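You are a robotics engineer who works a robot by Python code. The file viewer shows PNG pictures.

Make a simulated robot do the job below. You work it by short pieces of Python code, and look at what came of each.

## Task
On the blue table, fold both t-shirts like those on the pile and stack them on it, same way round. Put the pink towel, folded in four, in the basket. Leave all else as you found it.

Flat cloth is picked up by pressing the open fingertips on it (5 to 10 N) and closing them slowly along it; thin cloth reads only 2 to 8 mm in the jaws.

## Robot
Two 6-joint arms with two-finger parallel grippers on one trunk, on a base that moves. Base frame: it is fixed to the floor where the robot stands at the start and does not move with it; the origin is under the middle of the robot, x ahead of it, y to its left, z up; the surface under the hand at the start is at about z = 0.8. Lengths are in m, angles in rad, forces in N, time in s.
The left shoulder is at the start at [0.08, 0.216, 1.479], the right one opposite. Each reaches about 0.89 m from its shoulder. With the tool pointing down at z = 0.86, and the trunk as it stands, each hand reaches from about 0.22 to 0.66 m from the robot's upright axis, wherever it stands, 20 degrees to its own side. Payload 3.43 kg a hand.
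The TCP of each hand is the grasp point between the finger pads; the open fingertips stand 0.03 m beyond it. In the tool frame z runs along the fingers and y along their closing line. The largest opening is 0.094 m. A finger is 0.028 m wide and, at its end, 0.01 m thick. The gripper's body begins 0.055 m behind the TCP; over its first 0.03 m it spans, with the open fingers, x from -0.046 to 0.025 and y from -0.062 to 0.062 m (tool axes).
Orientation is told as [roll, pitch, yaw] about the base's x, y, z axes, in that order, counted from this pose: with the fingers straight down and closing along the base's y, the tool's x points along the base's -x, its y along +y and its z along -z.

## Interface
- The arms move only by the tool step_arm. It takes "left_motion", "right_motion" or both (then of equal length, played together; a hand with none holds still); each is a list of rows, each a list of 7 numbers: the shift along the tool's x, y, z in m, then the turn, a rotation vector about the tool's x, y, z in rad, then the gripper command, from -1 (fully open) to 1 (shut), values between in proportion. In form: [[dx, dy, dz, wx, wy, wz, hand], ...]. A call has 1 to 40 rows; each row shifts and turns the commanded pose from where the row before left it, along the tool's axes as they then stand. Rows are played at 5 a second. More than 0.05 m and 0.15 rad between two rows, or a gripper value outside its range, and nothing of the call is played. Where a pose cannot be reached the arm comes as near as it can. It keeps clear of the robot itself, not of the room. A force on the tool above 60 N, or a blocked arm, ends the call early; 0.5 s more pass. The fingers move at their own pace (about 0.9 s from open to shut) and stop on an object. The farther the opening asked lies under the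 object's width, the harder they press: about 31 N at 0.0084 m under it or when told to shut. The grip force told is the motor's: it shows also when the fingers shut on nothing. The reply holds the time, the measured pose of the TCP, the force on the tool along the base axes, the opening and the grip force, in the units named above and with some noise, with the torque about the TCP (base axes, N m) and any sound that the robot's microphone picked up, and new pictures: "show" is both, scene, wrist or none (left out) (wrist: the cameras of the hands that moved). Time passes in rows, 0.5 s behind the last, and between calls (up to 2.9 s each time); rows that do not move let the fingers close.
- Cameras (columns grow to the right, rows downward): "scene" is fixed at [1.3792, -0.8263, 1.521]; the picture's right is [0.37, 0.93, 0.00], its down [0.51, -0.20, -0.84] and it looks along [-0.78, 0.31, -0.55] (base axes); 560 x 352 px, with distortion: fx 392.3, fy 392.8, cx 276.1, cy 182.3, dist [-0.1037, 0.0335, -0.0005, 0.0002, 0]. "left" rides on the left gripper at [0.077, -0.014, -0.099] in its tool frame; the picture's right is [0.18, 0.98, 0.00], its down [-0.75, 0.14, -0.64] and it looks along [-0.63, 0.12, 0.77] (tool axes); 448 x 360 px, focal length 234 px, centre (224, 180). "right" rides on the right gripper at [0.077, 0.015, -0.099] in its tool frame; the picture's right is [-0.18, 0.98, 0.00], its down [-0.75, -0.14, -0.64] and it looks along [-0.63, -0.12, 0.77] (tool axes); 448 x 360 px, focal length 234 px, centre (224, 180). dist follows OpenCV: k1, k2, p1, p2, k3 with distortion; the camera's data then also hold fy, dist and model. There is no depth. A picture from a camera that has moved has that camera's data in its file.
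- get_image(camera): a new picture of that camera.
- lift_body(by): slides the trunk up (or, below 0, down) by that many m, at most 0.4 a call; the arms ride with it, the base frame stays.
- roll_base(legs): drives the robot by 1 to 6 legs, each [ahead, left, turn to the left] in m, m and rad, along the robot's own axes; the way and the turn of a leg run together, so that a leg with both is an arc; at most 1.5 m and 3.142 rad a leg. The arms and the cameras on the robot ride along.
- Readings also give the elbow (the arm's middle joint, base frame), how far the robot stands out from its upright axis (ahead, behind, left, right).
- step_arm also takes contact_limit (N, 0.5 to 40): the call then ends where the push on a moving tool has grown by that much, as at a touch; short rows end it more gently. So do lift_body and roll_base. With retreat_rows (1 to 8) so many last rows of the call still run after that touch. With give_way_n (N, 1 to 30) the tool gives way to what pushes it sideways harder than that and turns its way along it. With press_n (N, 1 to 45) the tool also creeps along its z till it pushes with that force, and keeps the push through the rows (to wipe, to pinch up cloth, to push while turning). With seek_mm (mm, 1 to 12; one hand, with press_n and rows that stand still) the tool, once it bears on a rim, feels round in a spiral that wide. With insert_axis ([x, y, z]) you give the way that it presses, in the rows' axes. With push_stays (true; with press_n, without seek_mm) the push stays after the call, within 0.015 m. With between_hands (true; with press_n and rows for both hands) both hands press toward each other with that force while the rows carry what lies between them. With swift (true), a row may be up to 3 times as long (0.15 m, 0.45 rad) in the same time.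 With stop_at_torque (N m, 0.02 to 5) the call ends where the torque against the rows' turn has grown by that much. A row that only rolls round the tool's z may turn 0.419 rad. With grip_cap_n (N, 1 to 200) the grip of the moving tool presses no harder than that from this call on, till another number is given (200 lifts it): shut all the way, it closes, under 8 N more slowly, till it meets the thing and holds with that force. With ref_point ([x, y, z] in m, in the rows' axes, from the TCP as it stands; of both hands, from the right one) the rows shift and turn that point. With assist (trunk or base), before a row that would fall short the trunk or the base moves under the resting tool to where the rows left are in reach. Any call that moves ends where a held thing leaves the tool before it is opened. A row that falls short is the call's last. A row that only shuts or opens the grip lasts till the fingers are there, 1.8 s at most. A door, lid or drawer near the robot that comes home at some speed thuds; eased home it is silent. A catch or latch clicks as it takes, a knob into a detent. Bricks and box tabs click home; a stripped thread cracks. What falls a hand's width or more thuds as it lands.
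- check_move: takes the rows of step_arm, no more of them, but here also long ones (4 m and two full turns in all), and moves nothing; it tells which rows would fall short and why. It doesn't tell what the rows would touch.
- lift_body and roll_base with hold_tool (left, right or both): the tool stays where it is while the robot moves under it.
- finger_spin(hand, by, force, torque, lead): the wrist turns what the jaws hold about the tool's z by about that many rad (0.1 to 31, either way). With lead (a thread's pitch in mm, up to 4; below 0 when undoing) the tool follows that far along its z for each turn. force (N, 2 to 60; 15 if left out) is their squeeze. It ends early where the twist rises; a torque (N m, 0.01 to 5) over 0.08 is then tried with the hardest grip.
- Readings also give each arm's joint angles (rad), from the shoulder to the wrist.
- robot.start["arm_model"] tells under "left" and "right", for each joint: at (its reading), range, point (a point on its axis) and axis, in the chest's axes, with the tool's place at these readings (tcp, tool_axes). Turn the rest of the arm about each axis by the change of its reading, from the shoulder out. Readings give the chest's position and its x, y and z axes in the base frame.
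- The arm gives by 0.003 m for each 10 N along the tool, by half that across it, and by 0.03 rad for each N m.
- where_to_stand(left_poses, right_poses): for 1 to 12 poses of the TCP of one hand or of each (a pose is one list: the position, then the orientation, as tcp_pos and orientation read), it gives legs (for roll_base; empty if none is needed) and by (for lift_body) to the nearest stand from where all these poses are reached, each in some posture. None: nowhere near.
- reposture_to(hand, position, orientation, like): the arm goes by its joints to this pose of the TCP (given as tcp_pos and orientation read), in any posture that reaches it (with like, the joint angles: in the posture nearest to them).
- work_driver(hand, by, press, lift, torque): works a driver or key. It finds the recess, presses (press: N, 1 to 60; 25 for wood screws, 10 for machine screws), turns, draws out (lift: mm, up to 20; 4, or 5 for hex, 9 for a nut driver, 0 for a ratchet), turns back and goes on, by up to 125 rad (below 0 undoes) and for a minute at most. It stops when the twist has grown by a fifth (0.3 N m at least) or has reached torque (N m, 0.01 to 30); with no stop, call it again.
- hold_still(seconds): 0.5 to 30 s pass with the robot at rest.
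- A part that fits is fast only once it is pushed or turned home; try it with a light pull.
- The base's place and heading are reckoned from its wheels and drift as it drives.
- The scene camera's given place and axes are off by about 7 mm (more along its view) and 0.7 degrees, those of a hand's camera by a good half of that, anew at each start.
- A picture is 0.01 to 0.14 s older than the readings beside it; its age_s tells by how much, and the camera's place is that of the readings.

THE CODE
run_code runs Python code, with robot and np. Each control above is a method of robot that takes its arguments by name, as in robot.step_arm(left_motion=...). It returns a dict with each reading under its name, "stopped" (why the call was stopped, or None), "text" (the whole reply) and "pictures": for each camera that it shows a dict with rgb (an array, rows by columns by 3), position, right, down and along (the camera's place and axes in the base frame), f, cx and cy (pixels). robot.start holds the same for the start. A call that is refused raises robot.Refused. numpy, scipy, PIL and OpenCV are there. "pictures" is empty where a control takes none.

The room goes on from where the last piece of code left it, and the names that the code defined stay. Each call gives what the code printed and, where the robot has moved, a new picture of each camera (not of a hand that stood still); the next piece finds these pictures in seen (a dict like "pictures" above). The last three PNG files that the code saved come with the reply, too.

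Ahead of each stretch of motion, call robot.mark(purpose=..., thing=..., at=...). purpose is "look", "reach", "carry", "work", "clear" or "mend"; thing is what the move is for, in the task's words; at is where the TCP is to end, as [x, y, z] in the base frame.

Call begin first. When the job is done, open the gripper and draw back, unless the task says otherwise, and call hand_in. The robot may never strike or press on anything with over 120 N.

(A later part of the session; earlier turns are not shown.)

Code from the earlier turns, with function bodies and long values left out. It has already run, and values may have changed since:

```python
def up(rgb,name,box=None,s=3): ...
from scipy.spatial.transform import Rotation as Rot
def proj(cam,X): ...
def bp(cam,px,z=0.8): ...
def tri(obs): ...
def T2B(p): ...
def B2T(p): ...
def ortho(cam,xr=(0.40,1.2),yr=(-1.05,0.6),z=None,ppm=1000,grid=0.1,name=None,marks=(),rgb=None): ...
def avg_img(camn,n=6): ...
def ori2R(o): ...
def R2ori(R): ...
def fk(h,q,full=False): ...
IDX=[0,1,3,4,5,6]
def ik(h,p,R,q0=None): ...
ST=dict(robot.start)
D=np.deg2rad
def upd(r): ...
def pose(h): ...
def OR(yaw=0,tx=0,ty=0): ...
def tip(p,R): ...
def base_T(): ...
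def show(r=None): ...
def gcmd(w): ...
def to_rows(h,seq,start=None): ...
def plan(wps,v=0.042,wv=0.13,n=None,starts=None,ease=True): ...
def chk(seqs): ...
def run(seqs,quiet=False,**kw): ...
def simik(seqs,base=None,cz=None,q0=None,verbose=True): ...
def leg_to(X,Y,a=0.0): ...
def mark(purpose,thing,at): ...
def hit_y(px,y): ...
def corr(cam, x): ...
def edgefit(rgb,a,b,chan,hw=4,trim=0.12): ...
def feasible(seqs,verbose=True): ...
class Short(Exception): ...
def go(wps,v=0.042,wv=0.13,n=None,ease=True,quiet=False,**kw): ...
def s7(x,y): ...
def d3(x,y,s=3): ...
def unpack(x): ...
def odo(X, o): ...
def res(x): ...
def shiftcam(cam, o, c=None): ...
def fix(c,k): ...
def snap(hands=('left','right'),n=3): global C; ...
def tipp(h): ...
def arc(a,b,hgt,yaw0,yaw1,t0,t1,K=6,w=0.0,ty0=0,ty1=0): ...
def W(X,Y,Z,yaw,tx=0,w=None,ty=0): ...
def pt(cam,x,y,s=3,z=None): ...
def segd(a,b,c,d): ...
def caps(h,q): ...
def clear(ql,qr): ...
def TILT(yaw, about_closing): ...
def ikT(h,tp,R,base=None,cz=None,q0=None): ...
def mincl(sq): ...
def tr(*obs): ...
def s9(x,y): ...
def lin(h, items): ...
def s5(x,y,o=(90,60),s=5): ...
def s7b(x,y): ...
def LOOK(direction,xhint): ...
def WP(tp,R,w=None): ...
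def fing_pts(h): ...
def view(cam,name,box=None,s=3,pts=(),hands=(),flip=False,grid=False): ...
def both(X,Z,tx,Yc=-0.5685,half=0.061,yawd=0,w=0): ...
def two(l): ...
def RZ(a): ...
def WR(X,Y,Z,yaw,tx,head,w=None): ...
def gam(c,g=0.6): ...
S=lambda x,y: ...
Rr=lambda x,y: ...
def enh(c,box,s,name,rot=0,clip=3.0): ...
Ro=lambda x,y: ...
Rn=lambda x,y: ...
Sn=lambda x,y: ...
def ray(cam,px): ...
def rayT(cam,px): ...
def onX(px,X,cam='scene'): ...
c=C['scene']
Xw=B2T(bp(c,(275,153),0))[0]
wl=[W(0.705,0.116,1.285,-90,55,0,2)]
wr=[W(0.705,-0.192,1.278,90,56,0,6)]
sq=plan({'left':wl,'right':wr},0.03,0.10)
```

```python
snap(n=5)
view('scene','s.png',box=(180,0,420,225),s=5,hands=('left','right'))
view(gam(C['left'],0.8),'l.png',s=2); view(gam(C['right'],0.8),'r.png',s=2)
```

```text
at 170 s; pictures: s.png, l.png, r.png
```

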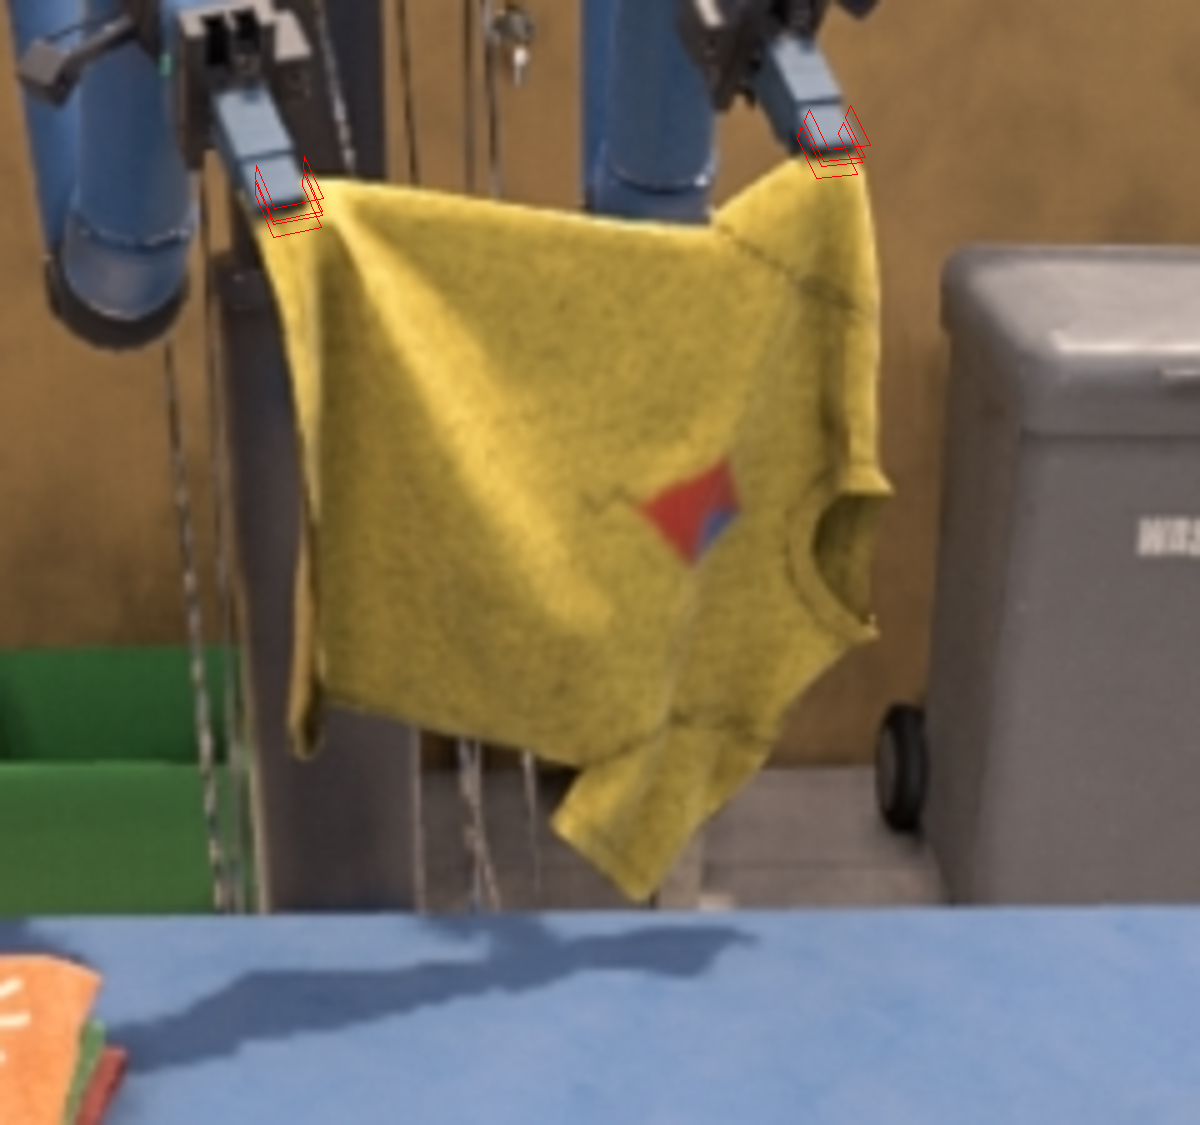

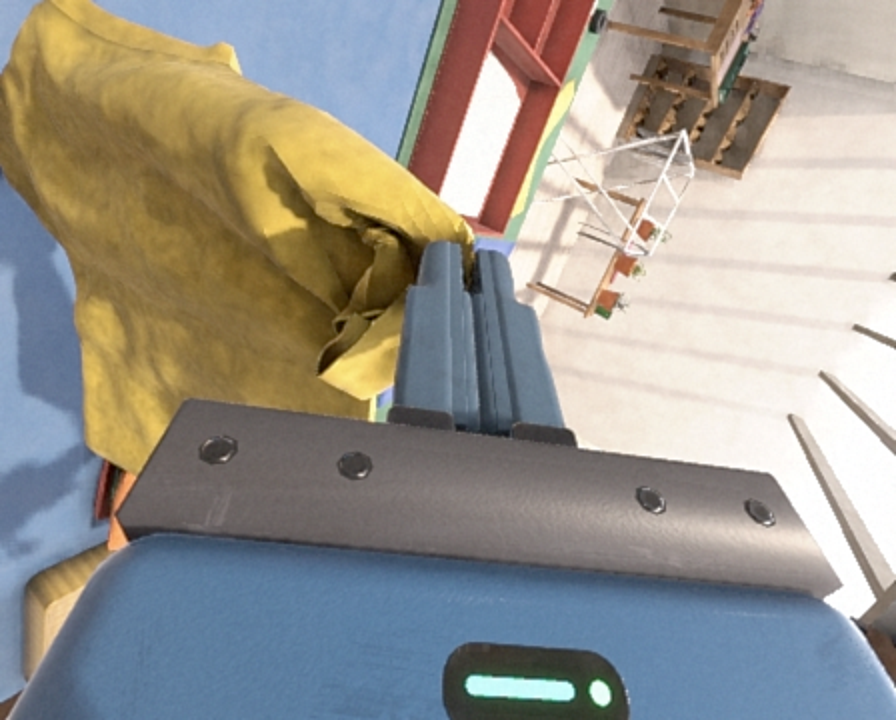

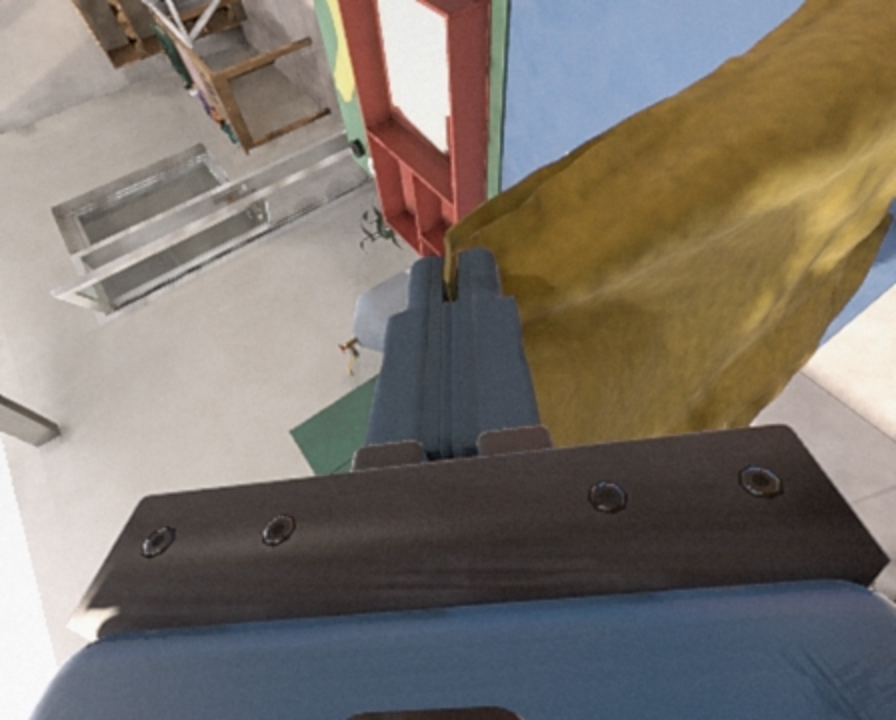

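```python
hd=np.degrees(base_T()[2]); u=np.array([np.cos(D(hd)),np.sin(D(hd)),0]); v=np.array([-u[1],u[0],0])
L0=tipp('left'); Rt0=tipp('right'); M0=(L0+Rt0)/2; M0[2]=0
def pair(s,zl,zr,tx,dist=0.307,ds=0,tyl=0,tyr=0,side=0):
    hv=np.sqrt(dist**2-(zl-zr)**2-ds**2)/2
    a=M0+(s-ds/2)*u+(side+hv)*v+[0,0,zl]; b=M0+(s+ds/2)*u+(side-hv)*v+[0,0,zr]
    return WP(a,RZ(hd)@OR(-90,tx,tyl),0),WP(b,RZ(hd)@OR(90,tx,tyr),0)
sq=plan(two([pair(0.045,1.245,1.235,54,tyl=2,tyr=4),pair(0.085,1.205,1.18,52,tyr=0),pair(0.12,1.178,1.122,50,tyr=-4)]),0.025,0.10)
print(len(sq['left']),feasible(sq)); simik(sq)
if feasible(sq): run(sq)
```

```text
10 True
left n 10 maxerr 0.0000 at 1 maxdq [0.02 0.02 0.07 0.02 0.06 0.01] qmin [-0.28  0.24  1.85 -0.26 -1.66 -1.44] qmax [-0.2   0.34  2.36 -0.16 -1.33 -1.4 ]
right n 10 maxerr 0.0000 at 7 maxdq [0.01 0.01 0.08 0.03 0.05 0.01] qmin [-0.14  0.18  1.77 -0.18 -1.59 -1.49] qmax [-0.07  0.26  2.39  0.03 -1.18 -1.44]
left tcp [ 0.5487 -0.0303  1.1983] tip [ 0.5706 -0.0232  1.179 ] z [ 0.73  0.24 -0.64] y [0.61 0.2  0.77] F [ 1.8  0.4 -0.4] w 0.004 g 6.2 q [-0.21  0.34  0.    1.86 -0.16 -1.34 -1.4 ]
right tcp [ 0.6409 -0.3156  1.1415] tip [ 0.6634 -0.3103  1.1224] z [ 0.75  0.18 -0.64] y [-0.6  -0.22 -0.77] F [ 0.2  0.4 -0.6] w 0.0026 g 31.3 q [-0.13  0.26  0.    1.78 -0.18 -1.17 -1.44]
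t 173.1 base [-0.0423 -0.3565  0.312 ] chest z 1.5039 stopped None
>> ["left joints allow a turn about the tool's z of: [1.571, -4.363]", "right joints allow a turn about the tool's z of: [4.363, -1.571]"]
at 173 s; pictures: scene, right, left
```

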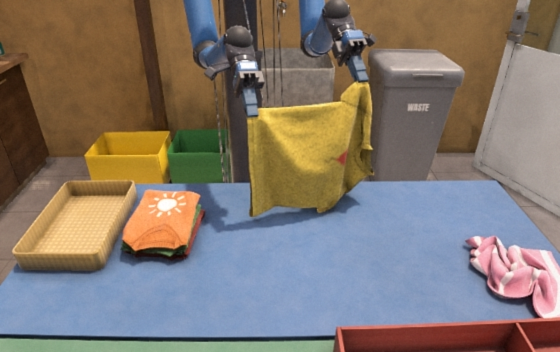

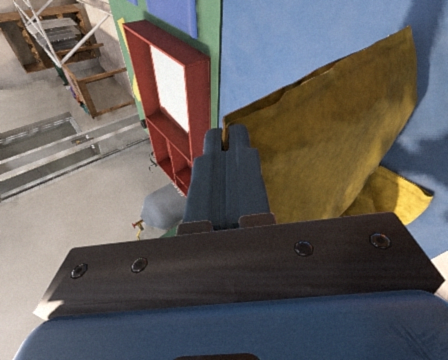

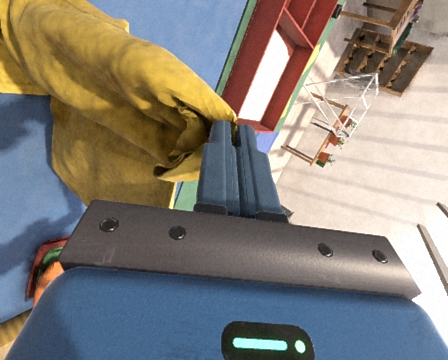

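```python
snap(n=4)
view('scene','s.png',box=(190,30,430,240),s=5)
view(gam(C['left'],0.8),'l.png',s=2); view(gam(C['right'],0.8),'r.png',s=2)
```

```text
at 174 s; pictures: s.png, l.png, r.png
```

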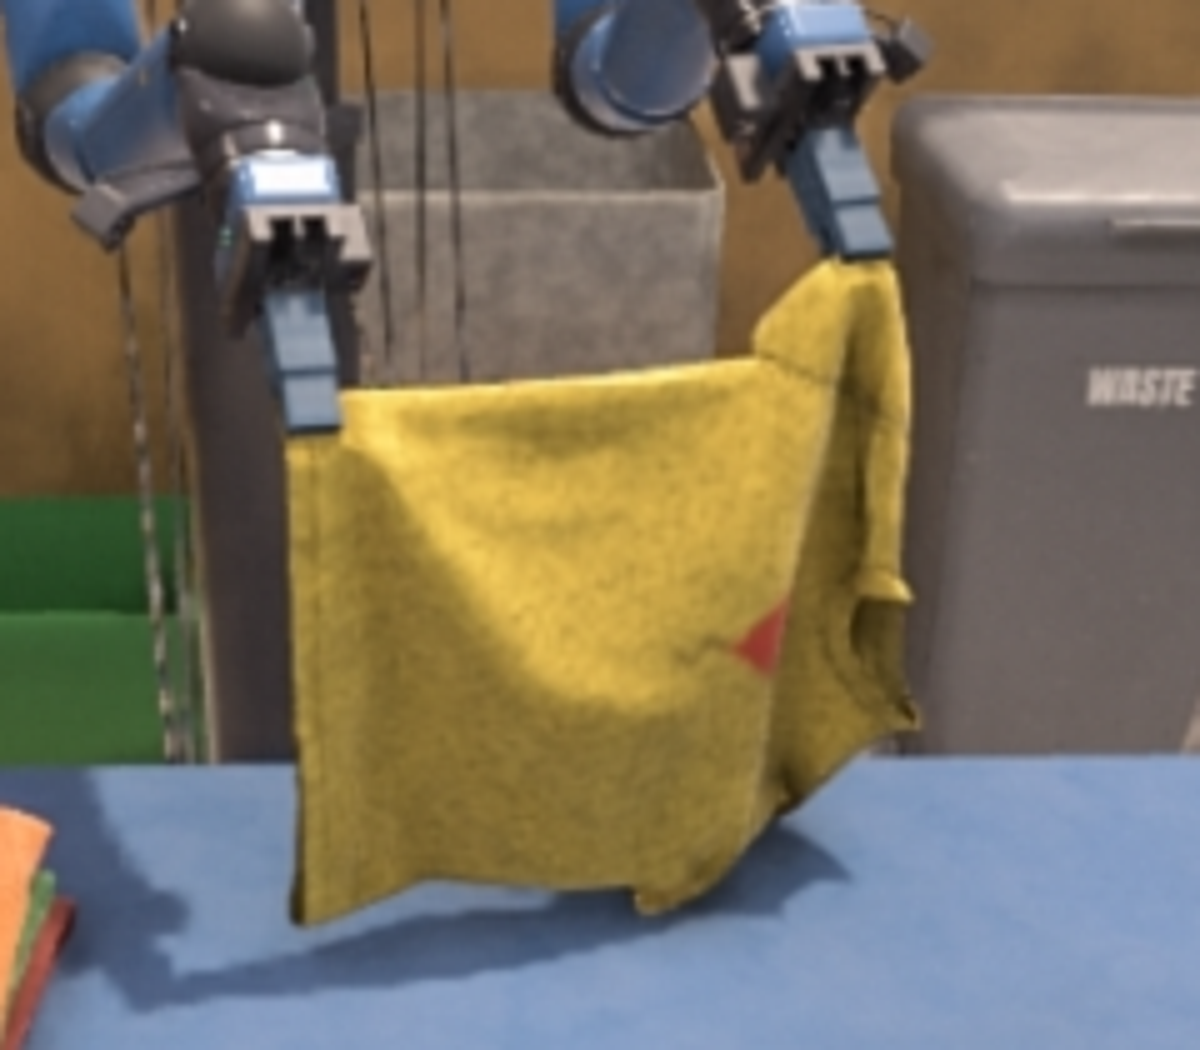

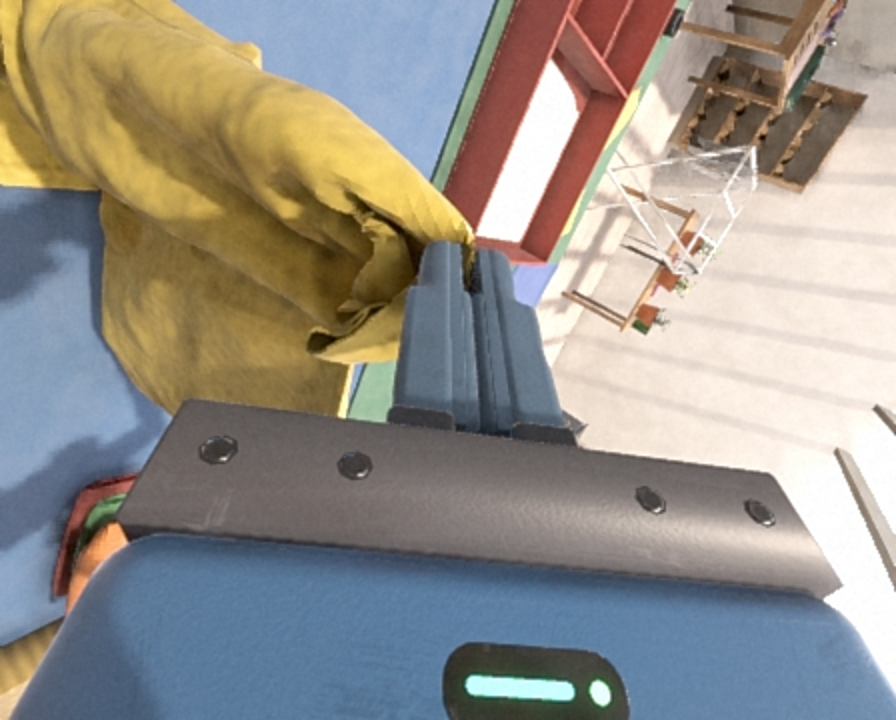

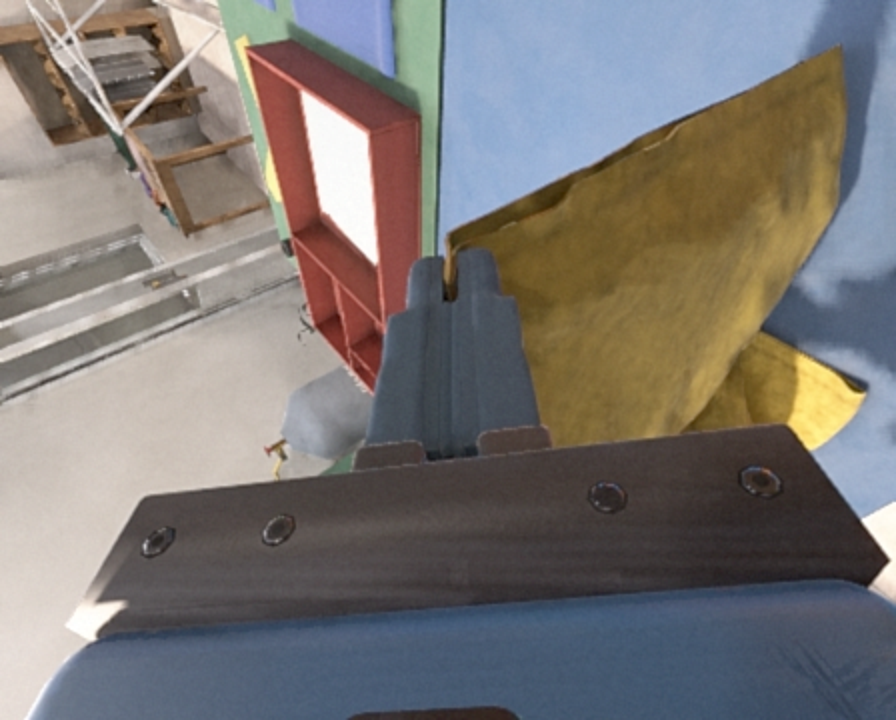

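```python
sq=plan(two([pair(0.15,1.145,1.083,53,tyr=-4),pair(0.19,1.095,1.06,58,tyr=-2),pair(0.225,1.045,1.04,64,tyr=0)]),0.025,0.10)
print(len(sq['left']),feasible(sq)); simik(sq)
# later part, tested from the base's next place
b2=(base_T()[0]+0.255*u[0],base_T()[1]+0.255*u[1],base_T()[2])
sq2={h:[a for a in l] for h,l in two([pair(0.225,1.045,1.04,64),pair(0.30,0.96,0.965,60),pair(0.37,0.89,0.89,58),pair(0.44,0.825,0.825,58)]).items()}
for cz in (1.5,1.42,1.36): print(cz); simik(sq2,base=b2,cz=cz)
print(b2)
if feasible(sq): run(sq)
```

```text
9 True
left n 9 maxerr 0.0000 at 5 maxdq [0.01 0.02 0.12 0.05 0.13 0.05] qmin [-0.2   0.34  1.09 -0.34 -1.28 -1.4 ] qmax [-0.16  0.45  1.82 -0.16 -0.45 -1.19]
right n 9 maxerr 0.0000 at 1 maxdq [0.01 0.03 0.09 0.01 0.1  0.02] qmin [-0.13  0.26  1.1  -0.2  -1.11 -1.43] qmax [-0.08  0.43  1.72 -0.18 -0.43 -1.37]
1.5
left n 4 maxerr 0.0446 at 3 maxdq [0.08 0.38 0.75 1.66 0.23 1.67] qmin [-0.33 -0.27  0.22 -2.33 -0.67 -1.05] qmax [-0.16  0.63  1.98 -0.45 -0.16  0.86]
right n 4 maxerr 0.0412 at 3 maxdq [0.04 0.4  0.79 0.82 0.37 0.81] qmin [-0.17 -0.3   0.22 -0.38 -0.59 -1.96] qmax [-0.08  0.62  1.98  0.44  0.14 -1.15]
1.42
left n 4 maxerr 0.0000 at 0 maxdq [0.08 0.35 0.76 0.62 0.36 0.64] qmin [-0.33 -0.23  0.59 -0.96 -0.91 -1.21] qmax [-0.17  0.52  2.2  -0.32 -0.18 -0.53]
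right n 4 maxerr 0.0000 at 1 maxdq [0.04 0.34 0.73 0.36 0.37 0.37] qmin [-0.17 -0.27  0.65 -0.54 -0.84 -1.39] qmax [-0.09  0.49  2.21 -0.16 -0.14 -0.99]
1.36
left n 4 maxerr 0.0000 at 2 maxdq [0.08 0.24 0.55 0.11 0.3  0.12] qmin [-0.33 -0.16  1.01 -0.37 -1.11 -1.28] qmax [-0.17  0.39  2.34 -0.26 -0.42 -1.14]
right n 4 maxerr 0.0000 at 0 maxdq [0.04 0.24 0.54 0.05 0.3  0.06] qmin [-0.17 -0.2   1.04 -0.19 -1.05 -1.43] qmax [-0.09  0.37  2.36 -0.13 -0.41 -1.35]
(np.float64(0.2004293133226178), np.float64(-0.2781818937088968), np.float64(0.3120191429188092))
left tcp [0.6452 0.0045 1.0581] tip [0.6709 0.0128 1.0449] z [ 0.86  0.27 -0.44] y [0.42 0.14 0.9 ] F [ 1.2  1.3 -2. ] w 0.004 g 5.9 q [-0.17  0.45  0.    1.09 -0.34 -0.46 -1.18]
right tcp [ 0.739  -0.287   1.0534] tip [ 0.7646 -0.2787  1.0401] z [ 0.85  0.28 -0.44] y [-0.42 -0.14 -0.9 ] F [ 1.5  0.1 -0.9] w 0.0026 g 30.7 q [-0.08  0.43  0.    1.11 -0.17 -0.44 -1.38]
t 176.2 base [-0.0423 -0.3565  0.312 ] chest z 1.5039 stopped None
>> ["left joints allow a turn about the tool's z of: [1.745, -4.189]", "right joints allow a turn about the tool's z of: [4.363, -1.571]"]
at 176 s; pictures: scene, right, left
```

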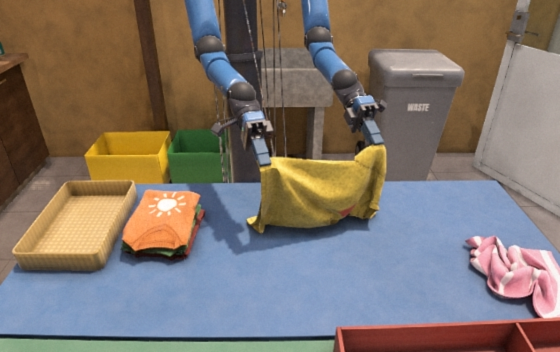

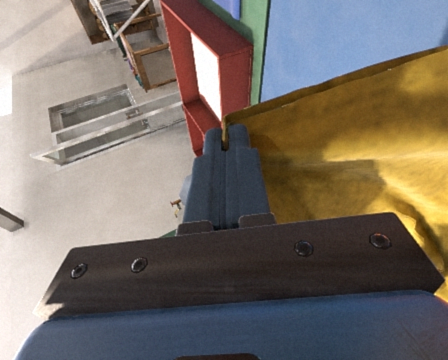

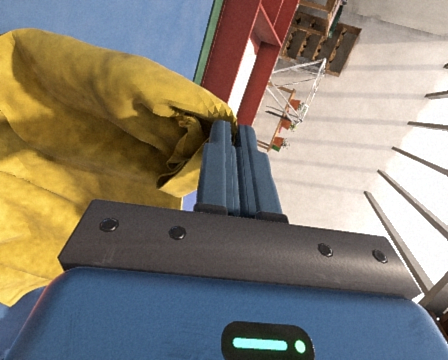

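```python
b2=(0.235,-0.315,D(24))
sq2=two([pair(0.225,1.045,1.04,64),pair(0.30,0.96,0.965,60),pair(0.37,0.89,0.89,58),pair(0.46,0.825,0.825,56)])
for cz in (1.5,1.38): print(cz); simik(sq2,base=b2,cz=cz)
r=upd(robot.roll_base(legs=[leg_to(*b2)],hold_tool='both')); show(r)
if not r['stopped']:
    r=upd(robot.lift_body(by=-0.12,hold_tool='both')); show(r)
```

```text
1.5
left n 4 maxerr 0.0541 at 3 maxdq [0.04 0.42 0.78 1.16 0.32 1.15] qmin [-0.29 -0.29  0.22 -0.41 -0.61 -2.27] qmax [-0.19  0.66  2.    0.75  0.08 -1.11]
right n 4 maxerr 0.0268 at 3 maxdq [0.1  0.5  0.95 1.74 0.21 1.75] qmin [-0.26 -0.39  0.22 -2.34 -0.65 -1.03] qmax [-0.06  0.61  2.05 -0.46 -0.16  0.87]
1.38
left n 4 maxerr 0.0000 at 2 maxdq [0.04 0.36 0.72 0.08 0.32 0.09] qmin [-0.29 -0.21  0.79 -0.23 -1.   -1.4 ] qmax [-0.2   0.5   2.32 -0.16 -0.32 -1.3 ]
right n 4 maxerr 0.0000 at 1 maxdq [0.1  0.31 0.59 0.09 0.25 0.06] qmin [-0.26 -0.33  1.06 -0.39 -1.01 -1.24] qmax [-0.06  0.33  2.39 -0.28 -0.44 -1.17]
left tcp [0.6374 0.0074 1.0581] tip [0.663  0.016  1.0451] z [ 0.85  0.28 -0.43] y [0.41 0.14 0.9 ] F [-0.1  1.4 -1.1] w 0.004 g 6.6 q [-0.3  -0.29  0.    1.98 -0.31 -0.6  -1.22]
right tcp [ 0.7335 -0.2845  1.053 ] tip [ 0.7591 -0.2761  1.0398] z [ 0.85  0.28 -0.44] y [-0.42 -0.14 -0.9 ] F [ 1.4 -1.1 -1.2] w 0.0026 g 31.0 q [-0.25 -0.39  0.    2.05 -0.55 -0.63 -0.96]
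t 182.7 base [ 0.23   -0.3124  0.425 ] chest z 1.5039 stopped None
left tcp [0.6375 0.0073 1.0587] tip [0.6631 0.0159 1.0457] z [ 0.85  0.28 -0.43] y [0.41 0.14 0.9 ] F [ 0.8  1.3 -2.1] w 0.004 g 6.5 q [-0.3  -0.22  0.    2.31 -0.21 -0.99 -1.37]
right tcp [ 0.7338 -0.2847  1.0531] tip [ 0.7593 -0.2761  1.0399] z [ 0.85  0.28 -0.44] y [-0.42 -0.14 -0.9 ] F [ 0.4 -0.9 -0.1] w 0.0026 g 31.2 q [-0.25 -0.34  0.    2.39 -0.38 -1.   -1.2 ]
t 185.1 base [ 0.23   -0.3124  0.425 ] chest z 1.3842 stopped None
at 185 s; pictures: scene, right, left
```

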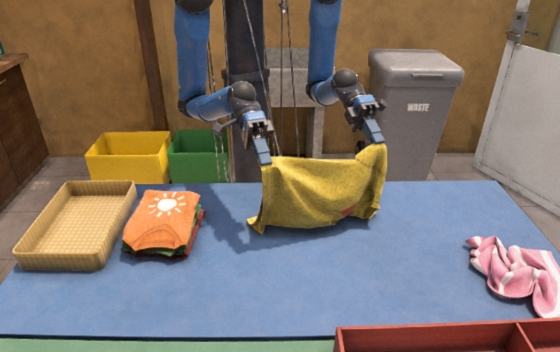

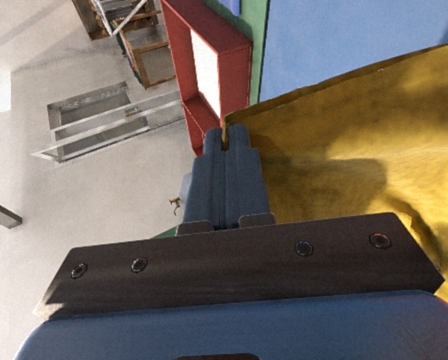

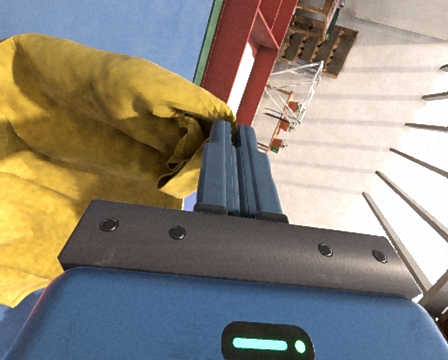

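```python
L0=tipp('left'); Rt0=tipp('right'); M0=(L0+Rt0)/2-0.225*u; M0[2]=0
sq=plan(two([pair(0.31,0.975,0.99,60,side=-0.012),pair(0.39,0.90,0.912,56,side=-0.028),pair(0.47,0.835,0.832,53,side=-0.04)]),0.03,0.10)
print(len(sq['left']),feasible(sq)); simik(sq)
mark('work','yellow t-shirt',(0.92,-0.1,0.85))
if feasible(sq): run(sq)
```

```text
13 True
left n 13 maxerr 0.0000 at 6 maxdq [0.01 0.09 0.19 0.04 0.08 0.05] qmin [-0.29 -0.19  0.71 -0.34 -0.97 -1.37] qmax [-0.27  0.58  2.26 -0.19 -0.39 -1.15]
right n 13 maxerr 0.0000 at 8 maxdq [0.04 0.07 0.16 0.04 0.07 0.03] qmin [-0.22 -0.3   1.07 -0.35 -0.99 -1.41] qmax [ 0.03  0.36  2.35 -0.13 -0.5  -1.23]
left tcp [0.8856 0.0463 0.8517] tip [0.9084 0.0538 0.8337] z [ 0.76  0.25 -0.6 ] y [0.57 0.18 0.8 ] F [ 1.6  0.4 -2.9] w 0.004 g 6.6 q [-0.27  0.58  0.    0.7  -0.36 -0.38 -1.13]
right tcp [ 0.9805 -0.247   0.8496] tip [ 1.0034 -0.2396  0.8316] z [ 0.76  0.25 -0.6 ] y [-0.57 -0.18 -0.8 ] F [-0.2 -0.9 -0.4] w 0.0026 g 31.1 q [ 0.03  0.35  0.    1.06 -0.13 -0.5  -1.4 ]
t 188.4 base [ 0.23   -0.3124  0.425 ] chest z 1.3845 stopped None
>> ["left joints allow a turn about the tool's z of: [1.745, -4.189]", "right joints allow a turn about the tool's z of: [4.363, -1.571]"]
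at 188 s; pictures: scene, right, left
```

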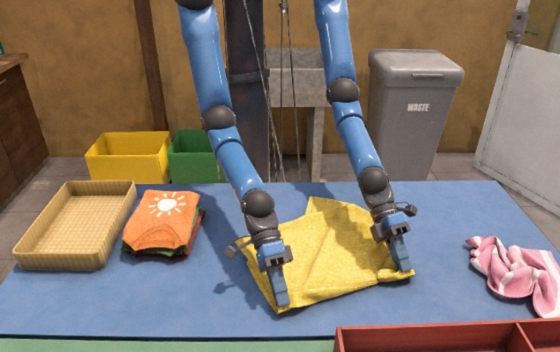

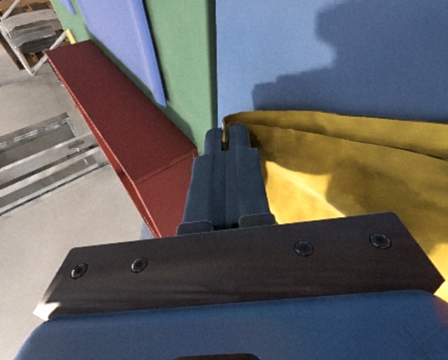

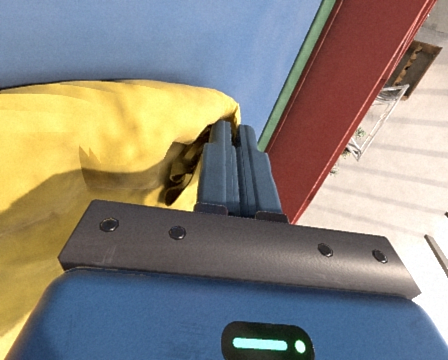

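```python
snap(n=5)
view('scene','s.png',box=(190,100,470,340),s=4.5,hands=('left','right'))
view(gam(C['left'],0.9),'l.png',s=2.5)
ortho(C['scene'],name='o.png',xr=(0.44,1.1),yr=(-0.5,0.3),ppm=1400)
```

```text
at 188 s; pictures: s.png, l.png, o.png
```

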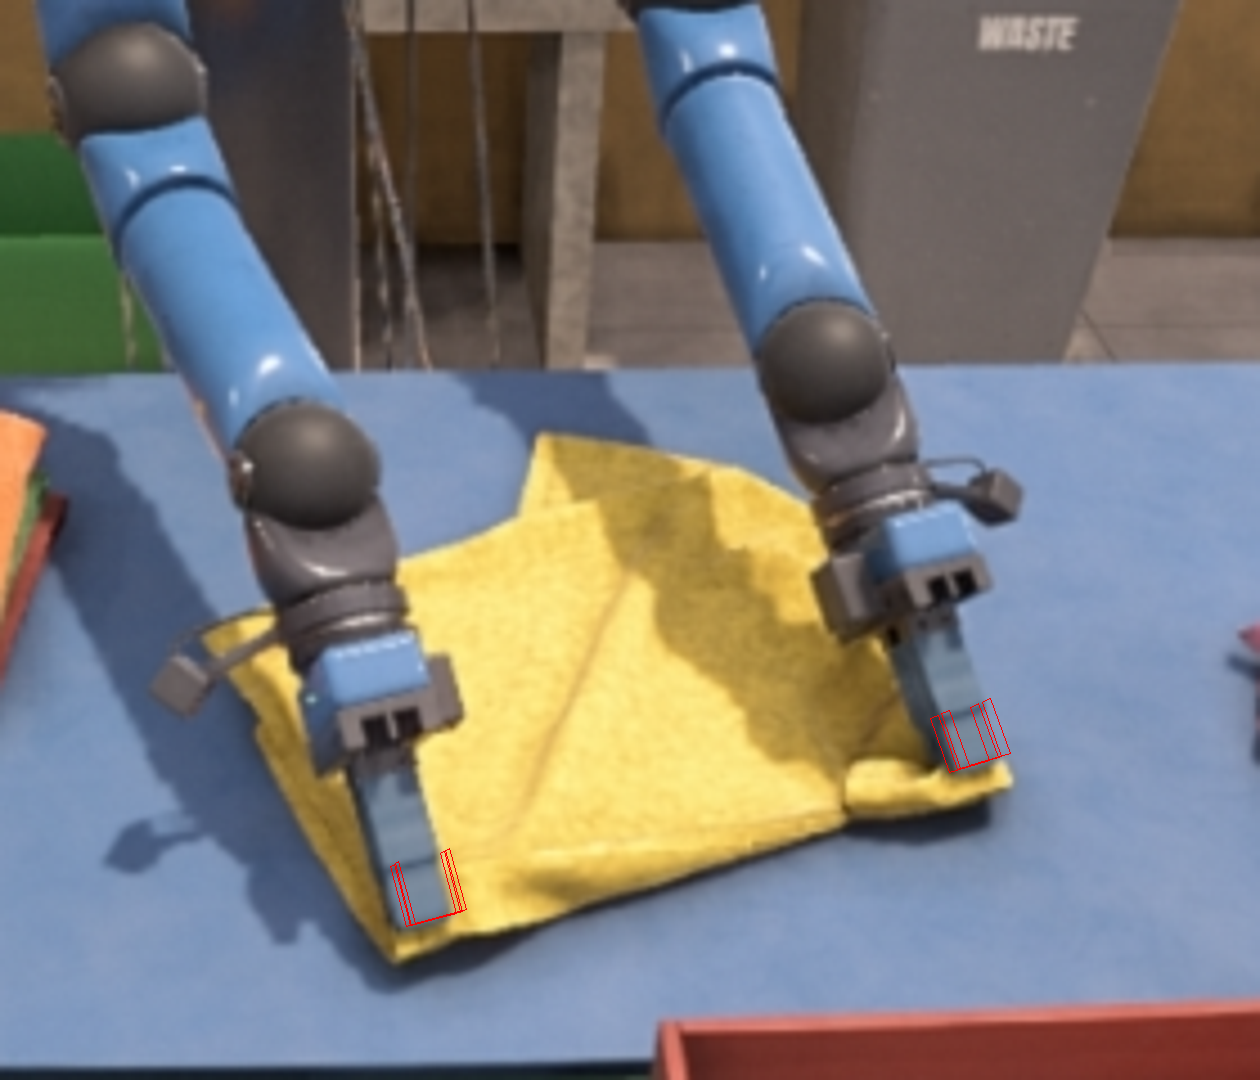

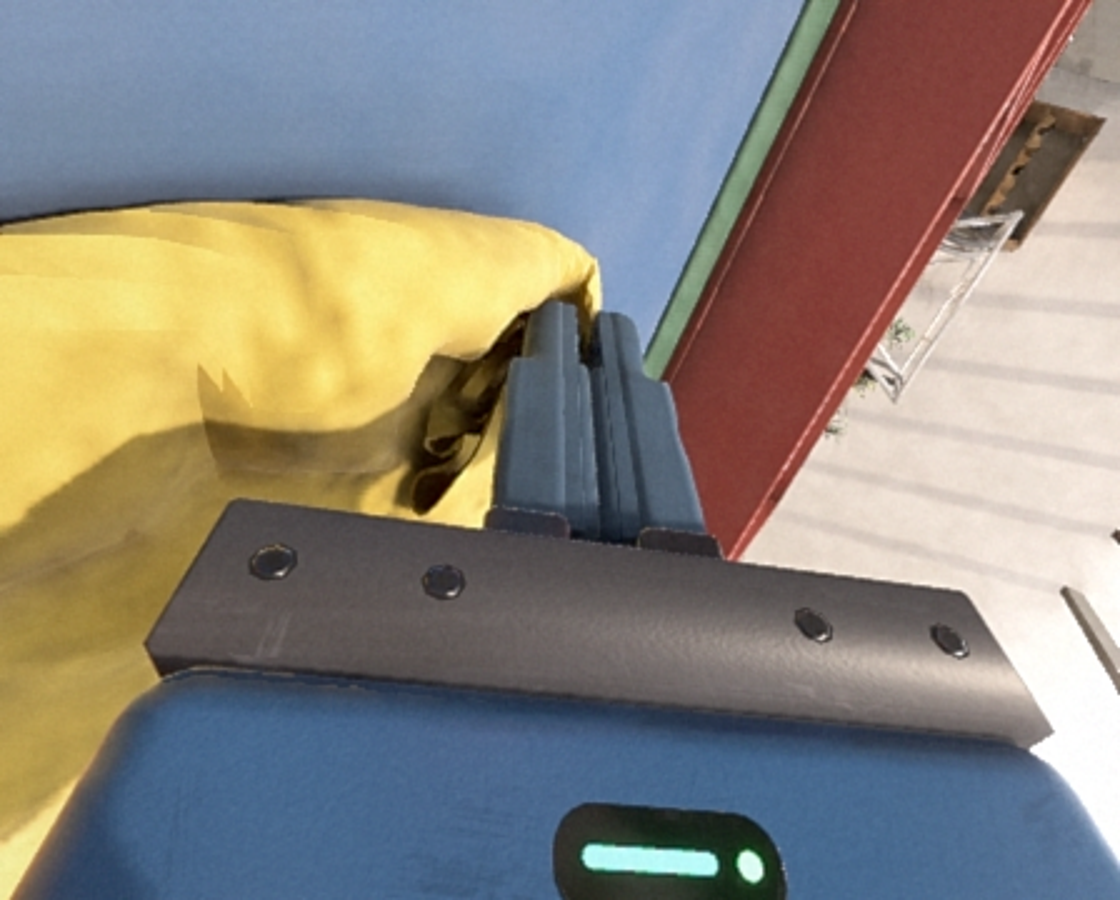

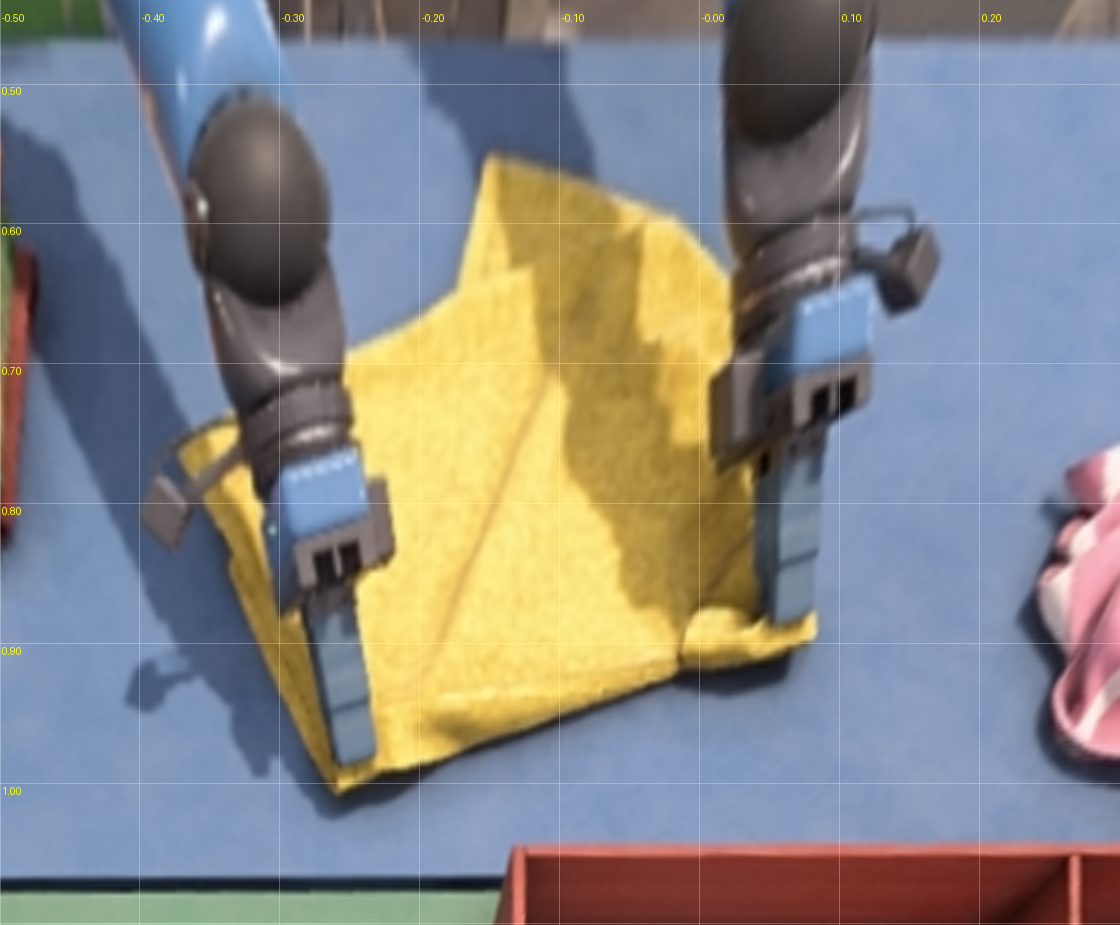

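```python
ortho(C['left'],name='l.png',xr=(0.6,1.12),yr=(-0.15,0.3),ppm=1800,z=0.803,grid=0.05)
ortho(C['right'],name='r.png',xr=(0.7,1.12),yr=(-0.45,0.0),ppm=1800,z=0.803,grid=0.05)
view('scene','s.png',box=(340,220,430,300),s=12,hands=('left',))
```

```text
at 188 s; pictures: l.png, r.png, s.png
```

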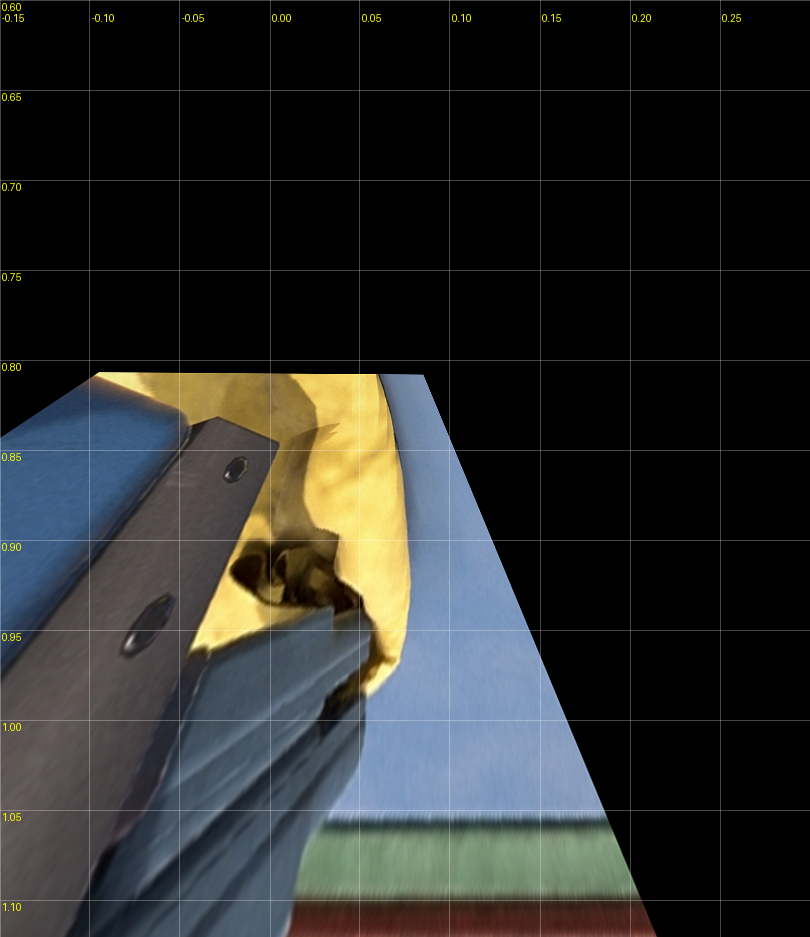

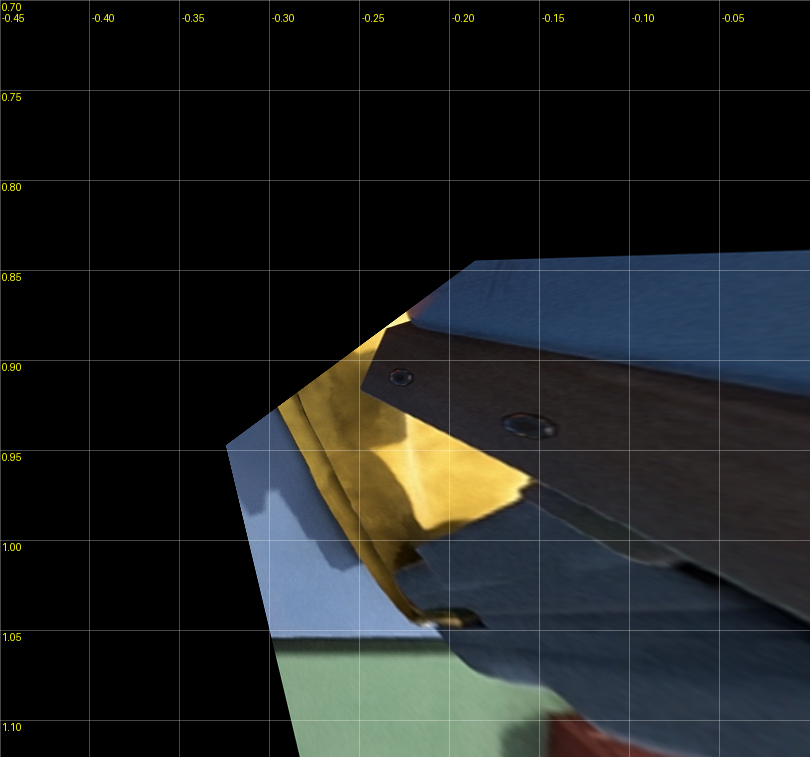

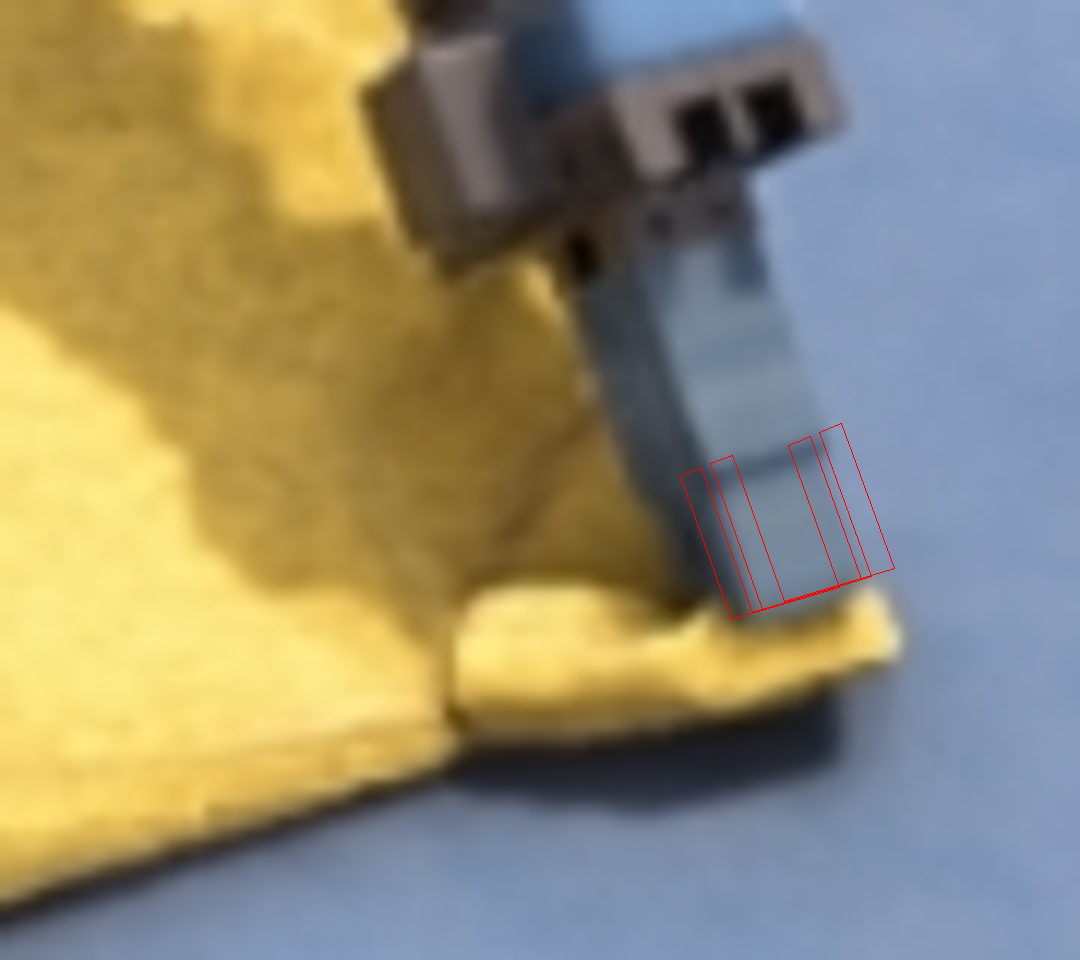

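```python
pl=pose('left'); pr=pose('right')
def WH(X,Y,Z,yaw,tx,head,w=None): return WR(X,Y,Z,yaw,tx,head,w)
keys={'hold':([pl+(0,)],[pr+(0,)]),
 'farpinch':([WH(0.955,0.085,0.803,-90,0,27)],[pr+(0,)]),
 'farpinchup':([WH(0.955,0.085,0.86,-90,5,27)],[pr+(0,)]),
 'farmid':([WH(0.82,0.01,0.95,-90,25,27)],[WH(0.94,-0.27,0.87,90,48,27)]),
 'farend':([WH(0.67,-0.06,0.81,-90,42,27)],[WH(0.88,-0.30,0.81,90,42,27)]),
 'nearpinch':([WH(0.555,-0.135,0.803,-90,0,27)],[WH(0.765,-0.355,0.803,90,0,27)]),
 'nearmid':([WH(0.70,-0.06,0.94,-90,-15,27)],[WH(0.83,-0.32,0.86,90,-15,27)]),
 'nearend':([WH(0.84,0.01,0.815,-90,-25,27)],[WH(0.89,-0.29,0.81,90,-25,27)])}
for b in [(0.29,-0.15,D(2)),(0.30,-0.12,D(-5))]:
  for cz in (1.385,1.30):
    print(b,cz)
    for k,(l,r_) in keys.items():
        out=[]
        for h,s in (('left',l),('right',r_)):
            Rb=Rot.from_euler('z',b[2]).as_matrix(); q,e=ik(h,Rb.T@(s[0][0]-[b[0],b[1],cz]),Rb.T@s[0][1],np.array(ST[h+'_joint angles'])); out.append((q,e))
        print('  ',k,[(round(e,3),q[IDX].round(2).tolist()) for q,e in out],np.round(clear(out[0][0],out[1][0])[0],3))
```

```text
(0.29, -0.15, np.float64(0.03490658503988659)) 1.385
   hold [(np.float64(0.0), [-0.23, 0.06, 1.46, -0.61, -0.76, -0.78]), (np.float64(0.0), [-0.11, 0.3, 1.15, 0.26, -0.54, -1.9])] 0.213
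   farpinch [(np.float64(0.002), [-0.01, 0.94, 0.22, -0.0, -1.15, -1.13]), (np.float64(0.0), [-0.11, 0.3, 1.15, 0.26, -0.54, -1.9])] 0.237
   farpinchup [(np.float64(0.0), [-0.02, 0.68, 0.91, -0.04, -1.51, -1.11]), (np.float64(0.0), [-0.11, 0.3, 1.15, 0.26, -0.54, -1.9])] 0.234
   farmid [(np.float64(0.0), [-0.31, 0.15, 1.95, -0.3, -1.77, -0.93]), (np.float64(0.0), [0.0, 0.14, 1.53, 0.41, -0.93, -2.13])] 0.221
   farend [(np.float64(0.0), [-0.91, -0.26, 1.82, -0.72, -1.41, -0.16]), (np.float64(0.0), [0.06, 0.02, 1.54, 0.41, -0.94, -2.2])] 0.142
   nearpinch [(np.float64(0.0), [-0.85, -0.21, 1.94, 0.0, -1.73, -0.29]), (np.float64(0.0), [0.02, 0.09, 1.63, 0.0, -1.72, -2.02])] 0.133
   nearmid [(np.float64(0.057), [-0.28, 0.07, 1.97, 0.23, -2.0, -0.73]), (np.float64(0.0), [-0.1, 0.45, 1.27, -0.09, -1.97, -1.93])] 0.165
   nearend [(np.float64(0.0), [-0.06, 0.71, 0.63, 0.2, -1.73, -1.08]), (np.float64(0.02), [-0.16, 0.93, 0.22, -0.12, -1.5, -1.82])] 0.201
(0.29, -0.15, np.float64(0.03490658503988659)) 1.3
   hold [(np.float64(0.0), [-0.23, 0.06, 1.74, -0.49, -0.99, -0.96]), (np.float64(0.0), [-0.11, 0.27, 1.45, 0.18, -0.81, -1.8])] 0.213
   farpinch [(np.float64(0.0), [-0.01, 0.75, 0.87, -0.0, -1.62, -1.13]), (np.float64(0.0), [-0.11, 0.27, 1.45, 0.18, -0.81, -1.8])] 0.237
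   farpinchup [(np.float64(0.0), [-0.02, 0.69, 1.16, -0.04, -1.77, -1.12]), (np.float64(0.0), [-0.11, 0.27, 1.45, 0.18, -0.81, -1.8])] 0.234
   farmid [(np.float64(0.003), [-0.31, 0.27, 2.09, -0.32, -2.0, -1.02]), (np.float64(0.0), [0.0, 0.17, 1.76, 0.35, -1.17, -2.02])] 0.221
   farend [(np.float64(0.0), [-0.91, -0.26, 2.08, -0.71, -1.61, -0.34]), (np.float64(0.0), [0.06, 0.03, 1.8, 0.35, -1.18, -2.09])] 0.148
   nearpinch [(np.float64(0.002), [-0.85, -0.17, 2.18, 0.0, -2.0, -0.29]), (np.float64(0.0), [0.02, 0.12, 1.86, -0.0, -1.98, -2.02])] 0.12
   nearmid [(np.float64(0.102), [-0.27, 0.05, 2.19, 0.28, -2.0, -0.67]), (np.float64(0.05), [-0.11, 0.43, 1.49, -0.11, -2.0, -1.95])] 0.161
   nearend [(np.float64(0.012), [-0.06, 0.67, 0.96, 0.23, -2.0, -1.02]), (np.float64(0.0), [-0.16, 0.87, 0.59, -0.12, -1.88, -1.86])] 0.201
(0.3, -0.12, np.float64(-0.08726646259971647)) 1.385
   hold [(np.float64(0.0), [-0.19, -0.02, 1.56, -0.66, -0.82, -0.71]), (np.float64(0.0), [-0.18, 0.35, 1.08, 0.35, -0.53, -2.0])] 0.21
   farpinch [(np.float64(0.0), [0.08, 0.64, 0.79, -0.0, -1.44, -1.09]), (np.float64(0.0), [-0.18, 0.35, 1.08, 0.35, -0.53, -2.0])] 0.237
   farpinchup [(np.float64(0.0), [0.06, 0.54, 1.14, -0.04, -1.61, -1.08]), (np.float64(0.0), [-0.18, 0.35, 1.08, 0.35, -0.53, -2.0])] 0.234
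   farmid [(np.float64(0.0), [-0.27, 0.08, 2.05, -0.33, -1.81, -0.87]), (np.float64(0.0), [-0.07, 0.19, 1.47, 0.45, -0.93, -2.19])] 0.221
   farend [(np.float64(0.0), [-0.94, -0.27, 1.83, -0.73, -1.51, -0.04]), (np.float64(0.0), [-0.01, 0.07, 1.48, 0.44, -0.95, -2.27])] 0.13
   nearpinch [(np.float64(0.0), [-0.87, -0.23, 1.96, 0.0, -1.73, -0.14]), (np.float64(0.0), [-0.05, 0.13, 1.57, 0.0, -1.71, -2.08])] 0.122
   nearmid [(np.float64(0.056), [-0.24, -0.01, 2.07, 0.24, -2.0, -0.64]), (np.float64(0.0), [-0.18, 0.5, 1.19, -0.1, -1.94, -1.97])] 0.158
   nearend [(np.float64(0.0), [0.03, 0.54, 0.94, 0.23, -1.85, -1.02]), (np.float64(0.027), [-0.24, 0.94, 0.22, -0.13, -1.48, -1.86])] 0.198
(0.3, -0.12, np.float64(-0.08726646259971647)) 1.3
   hold [(np.float64(0.0), [-0.19, -0.03, 1.83, -0.54, -1.04, -0.89]), (np.float64(0.0), [-0.18, 0.31, 1.39, 0.24, -0.8, -1.87])] 0.21
   farpinch [(np.float64(0.0), [0.08, 0.61, 1.12, -0.0, -1.73, -1.09]), (np.float64(0.0), [-0.18, 0.31, 1.39, 0.24, -0.8, -1.87])] 0.237
   farpinchup [(np.float64(0.0), [0.06, 0.58, 1.36, -0.04, -1.85, -1.09]), (np.float64(0.0), [-0.18, 0.31, 1.39, 0.24, -0.8, -1.87])] 0.234
   farmid [(np.float64(0.011), [-0.27, 0.18, 2.2, -0.36, -2.0, -0.96]), (np.float64(0.0), [-0.07, 0.21, 1.71, 0.39, -1.17, -2.07])] 0.221
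   farend [(np.float64(0.0), [-0.94, -0.27, 2.09, -0.74, -1.71, -0.22]), (np.float64(0.0), [-0.01, 0.07, 1.75, 0.39, -1.19, -2.15])] 0.136
   nearpinch [(np.float64(0.002), [-0.87, -0.19, 2.2, 0.0, -2.0, -0.14]), (np.float64(0.0), [-0.05, 0.17, 1.8, 0.0, -1.97, -2.08])] 0.108
   nearmid [(np.float64(0.101), [-0.23, -0.03, 2.29, 0.29, -2.0, -0.58]), (np.float64(0.043), [-0.18, 0.49, 1.4, -0.12, -2.0, -2.0])] 0.154
   nearend [(np.float64(0.031), [0.03, 0.52, 1.18, 0.26, -2.0, -0.95]), (np.float64(0.0), [-0.24, 1.05, 0.22, -0.13, -1.69, -1.87])] 0.196
at 188 s; pictures: none, as the robot has not moved
```

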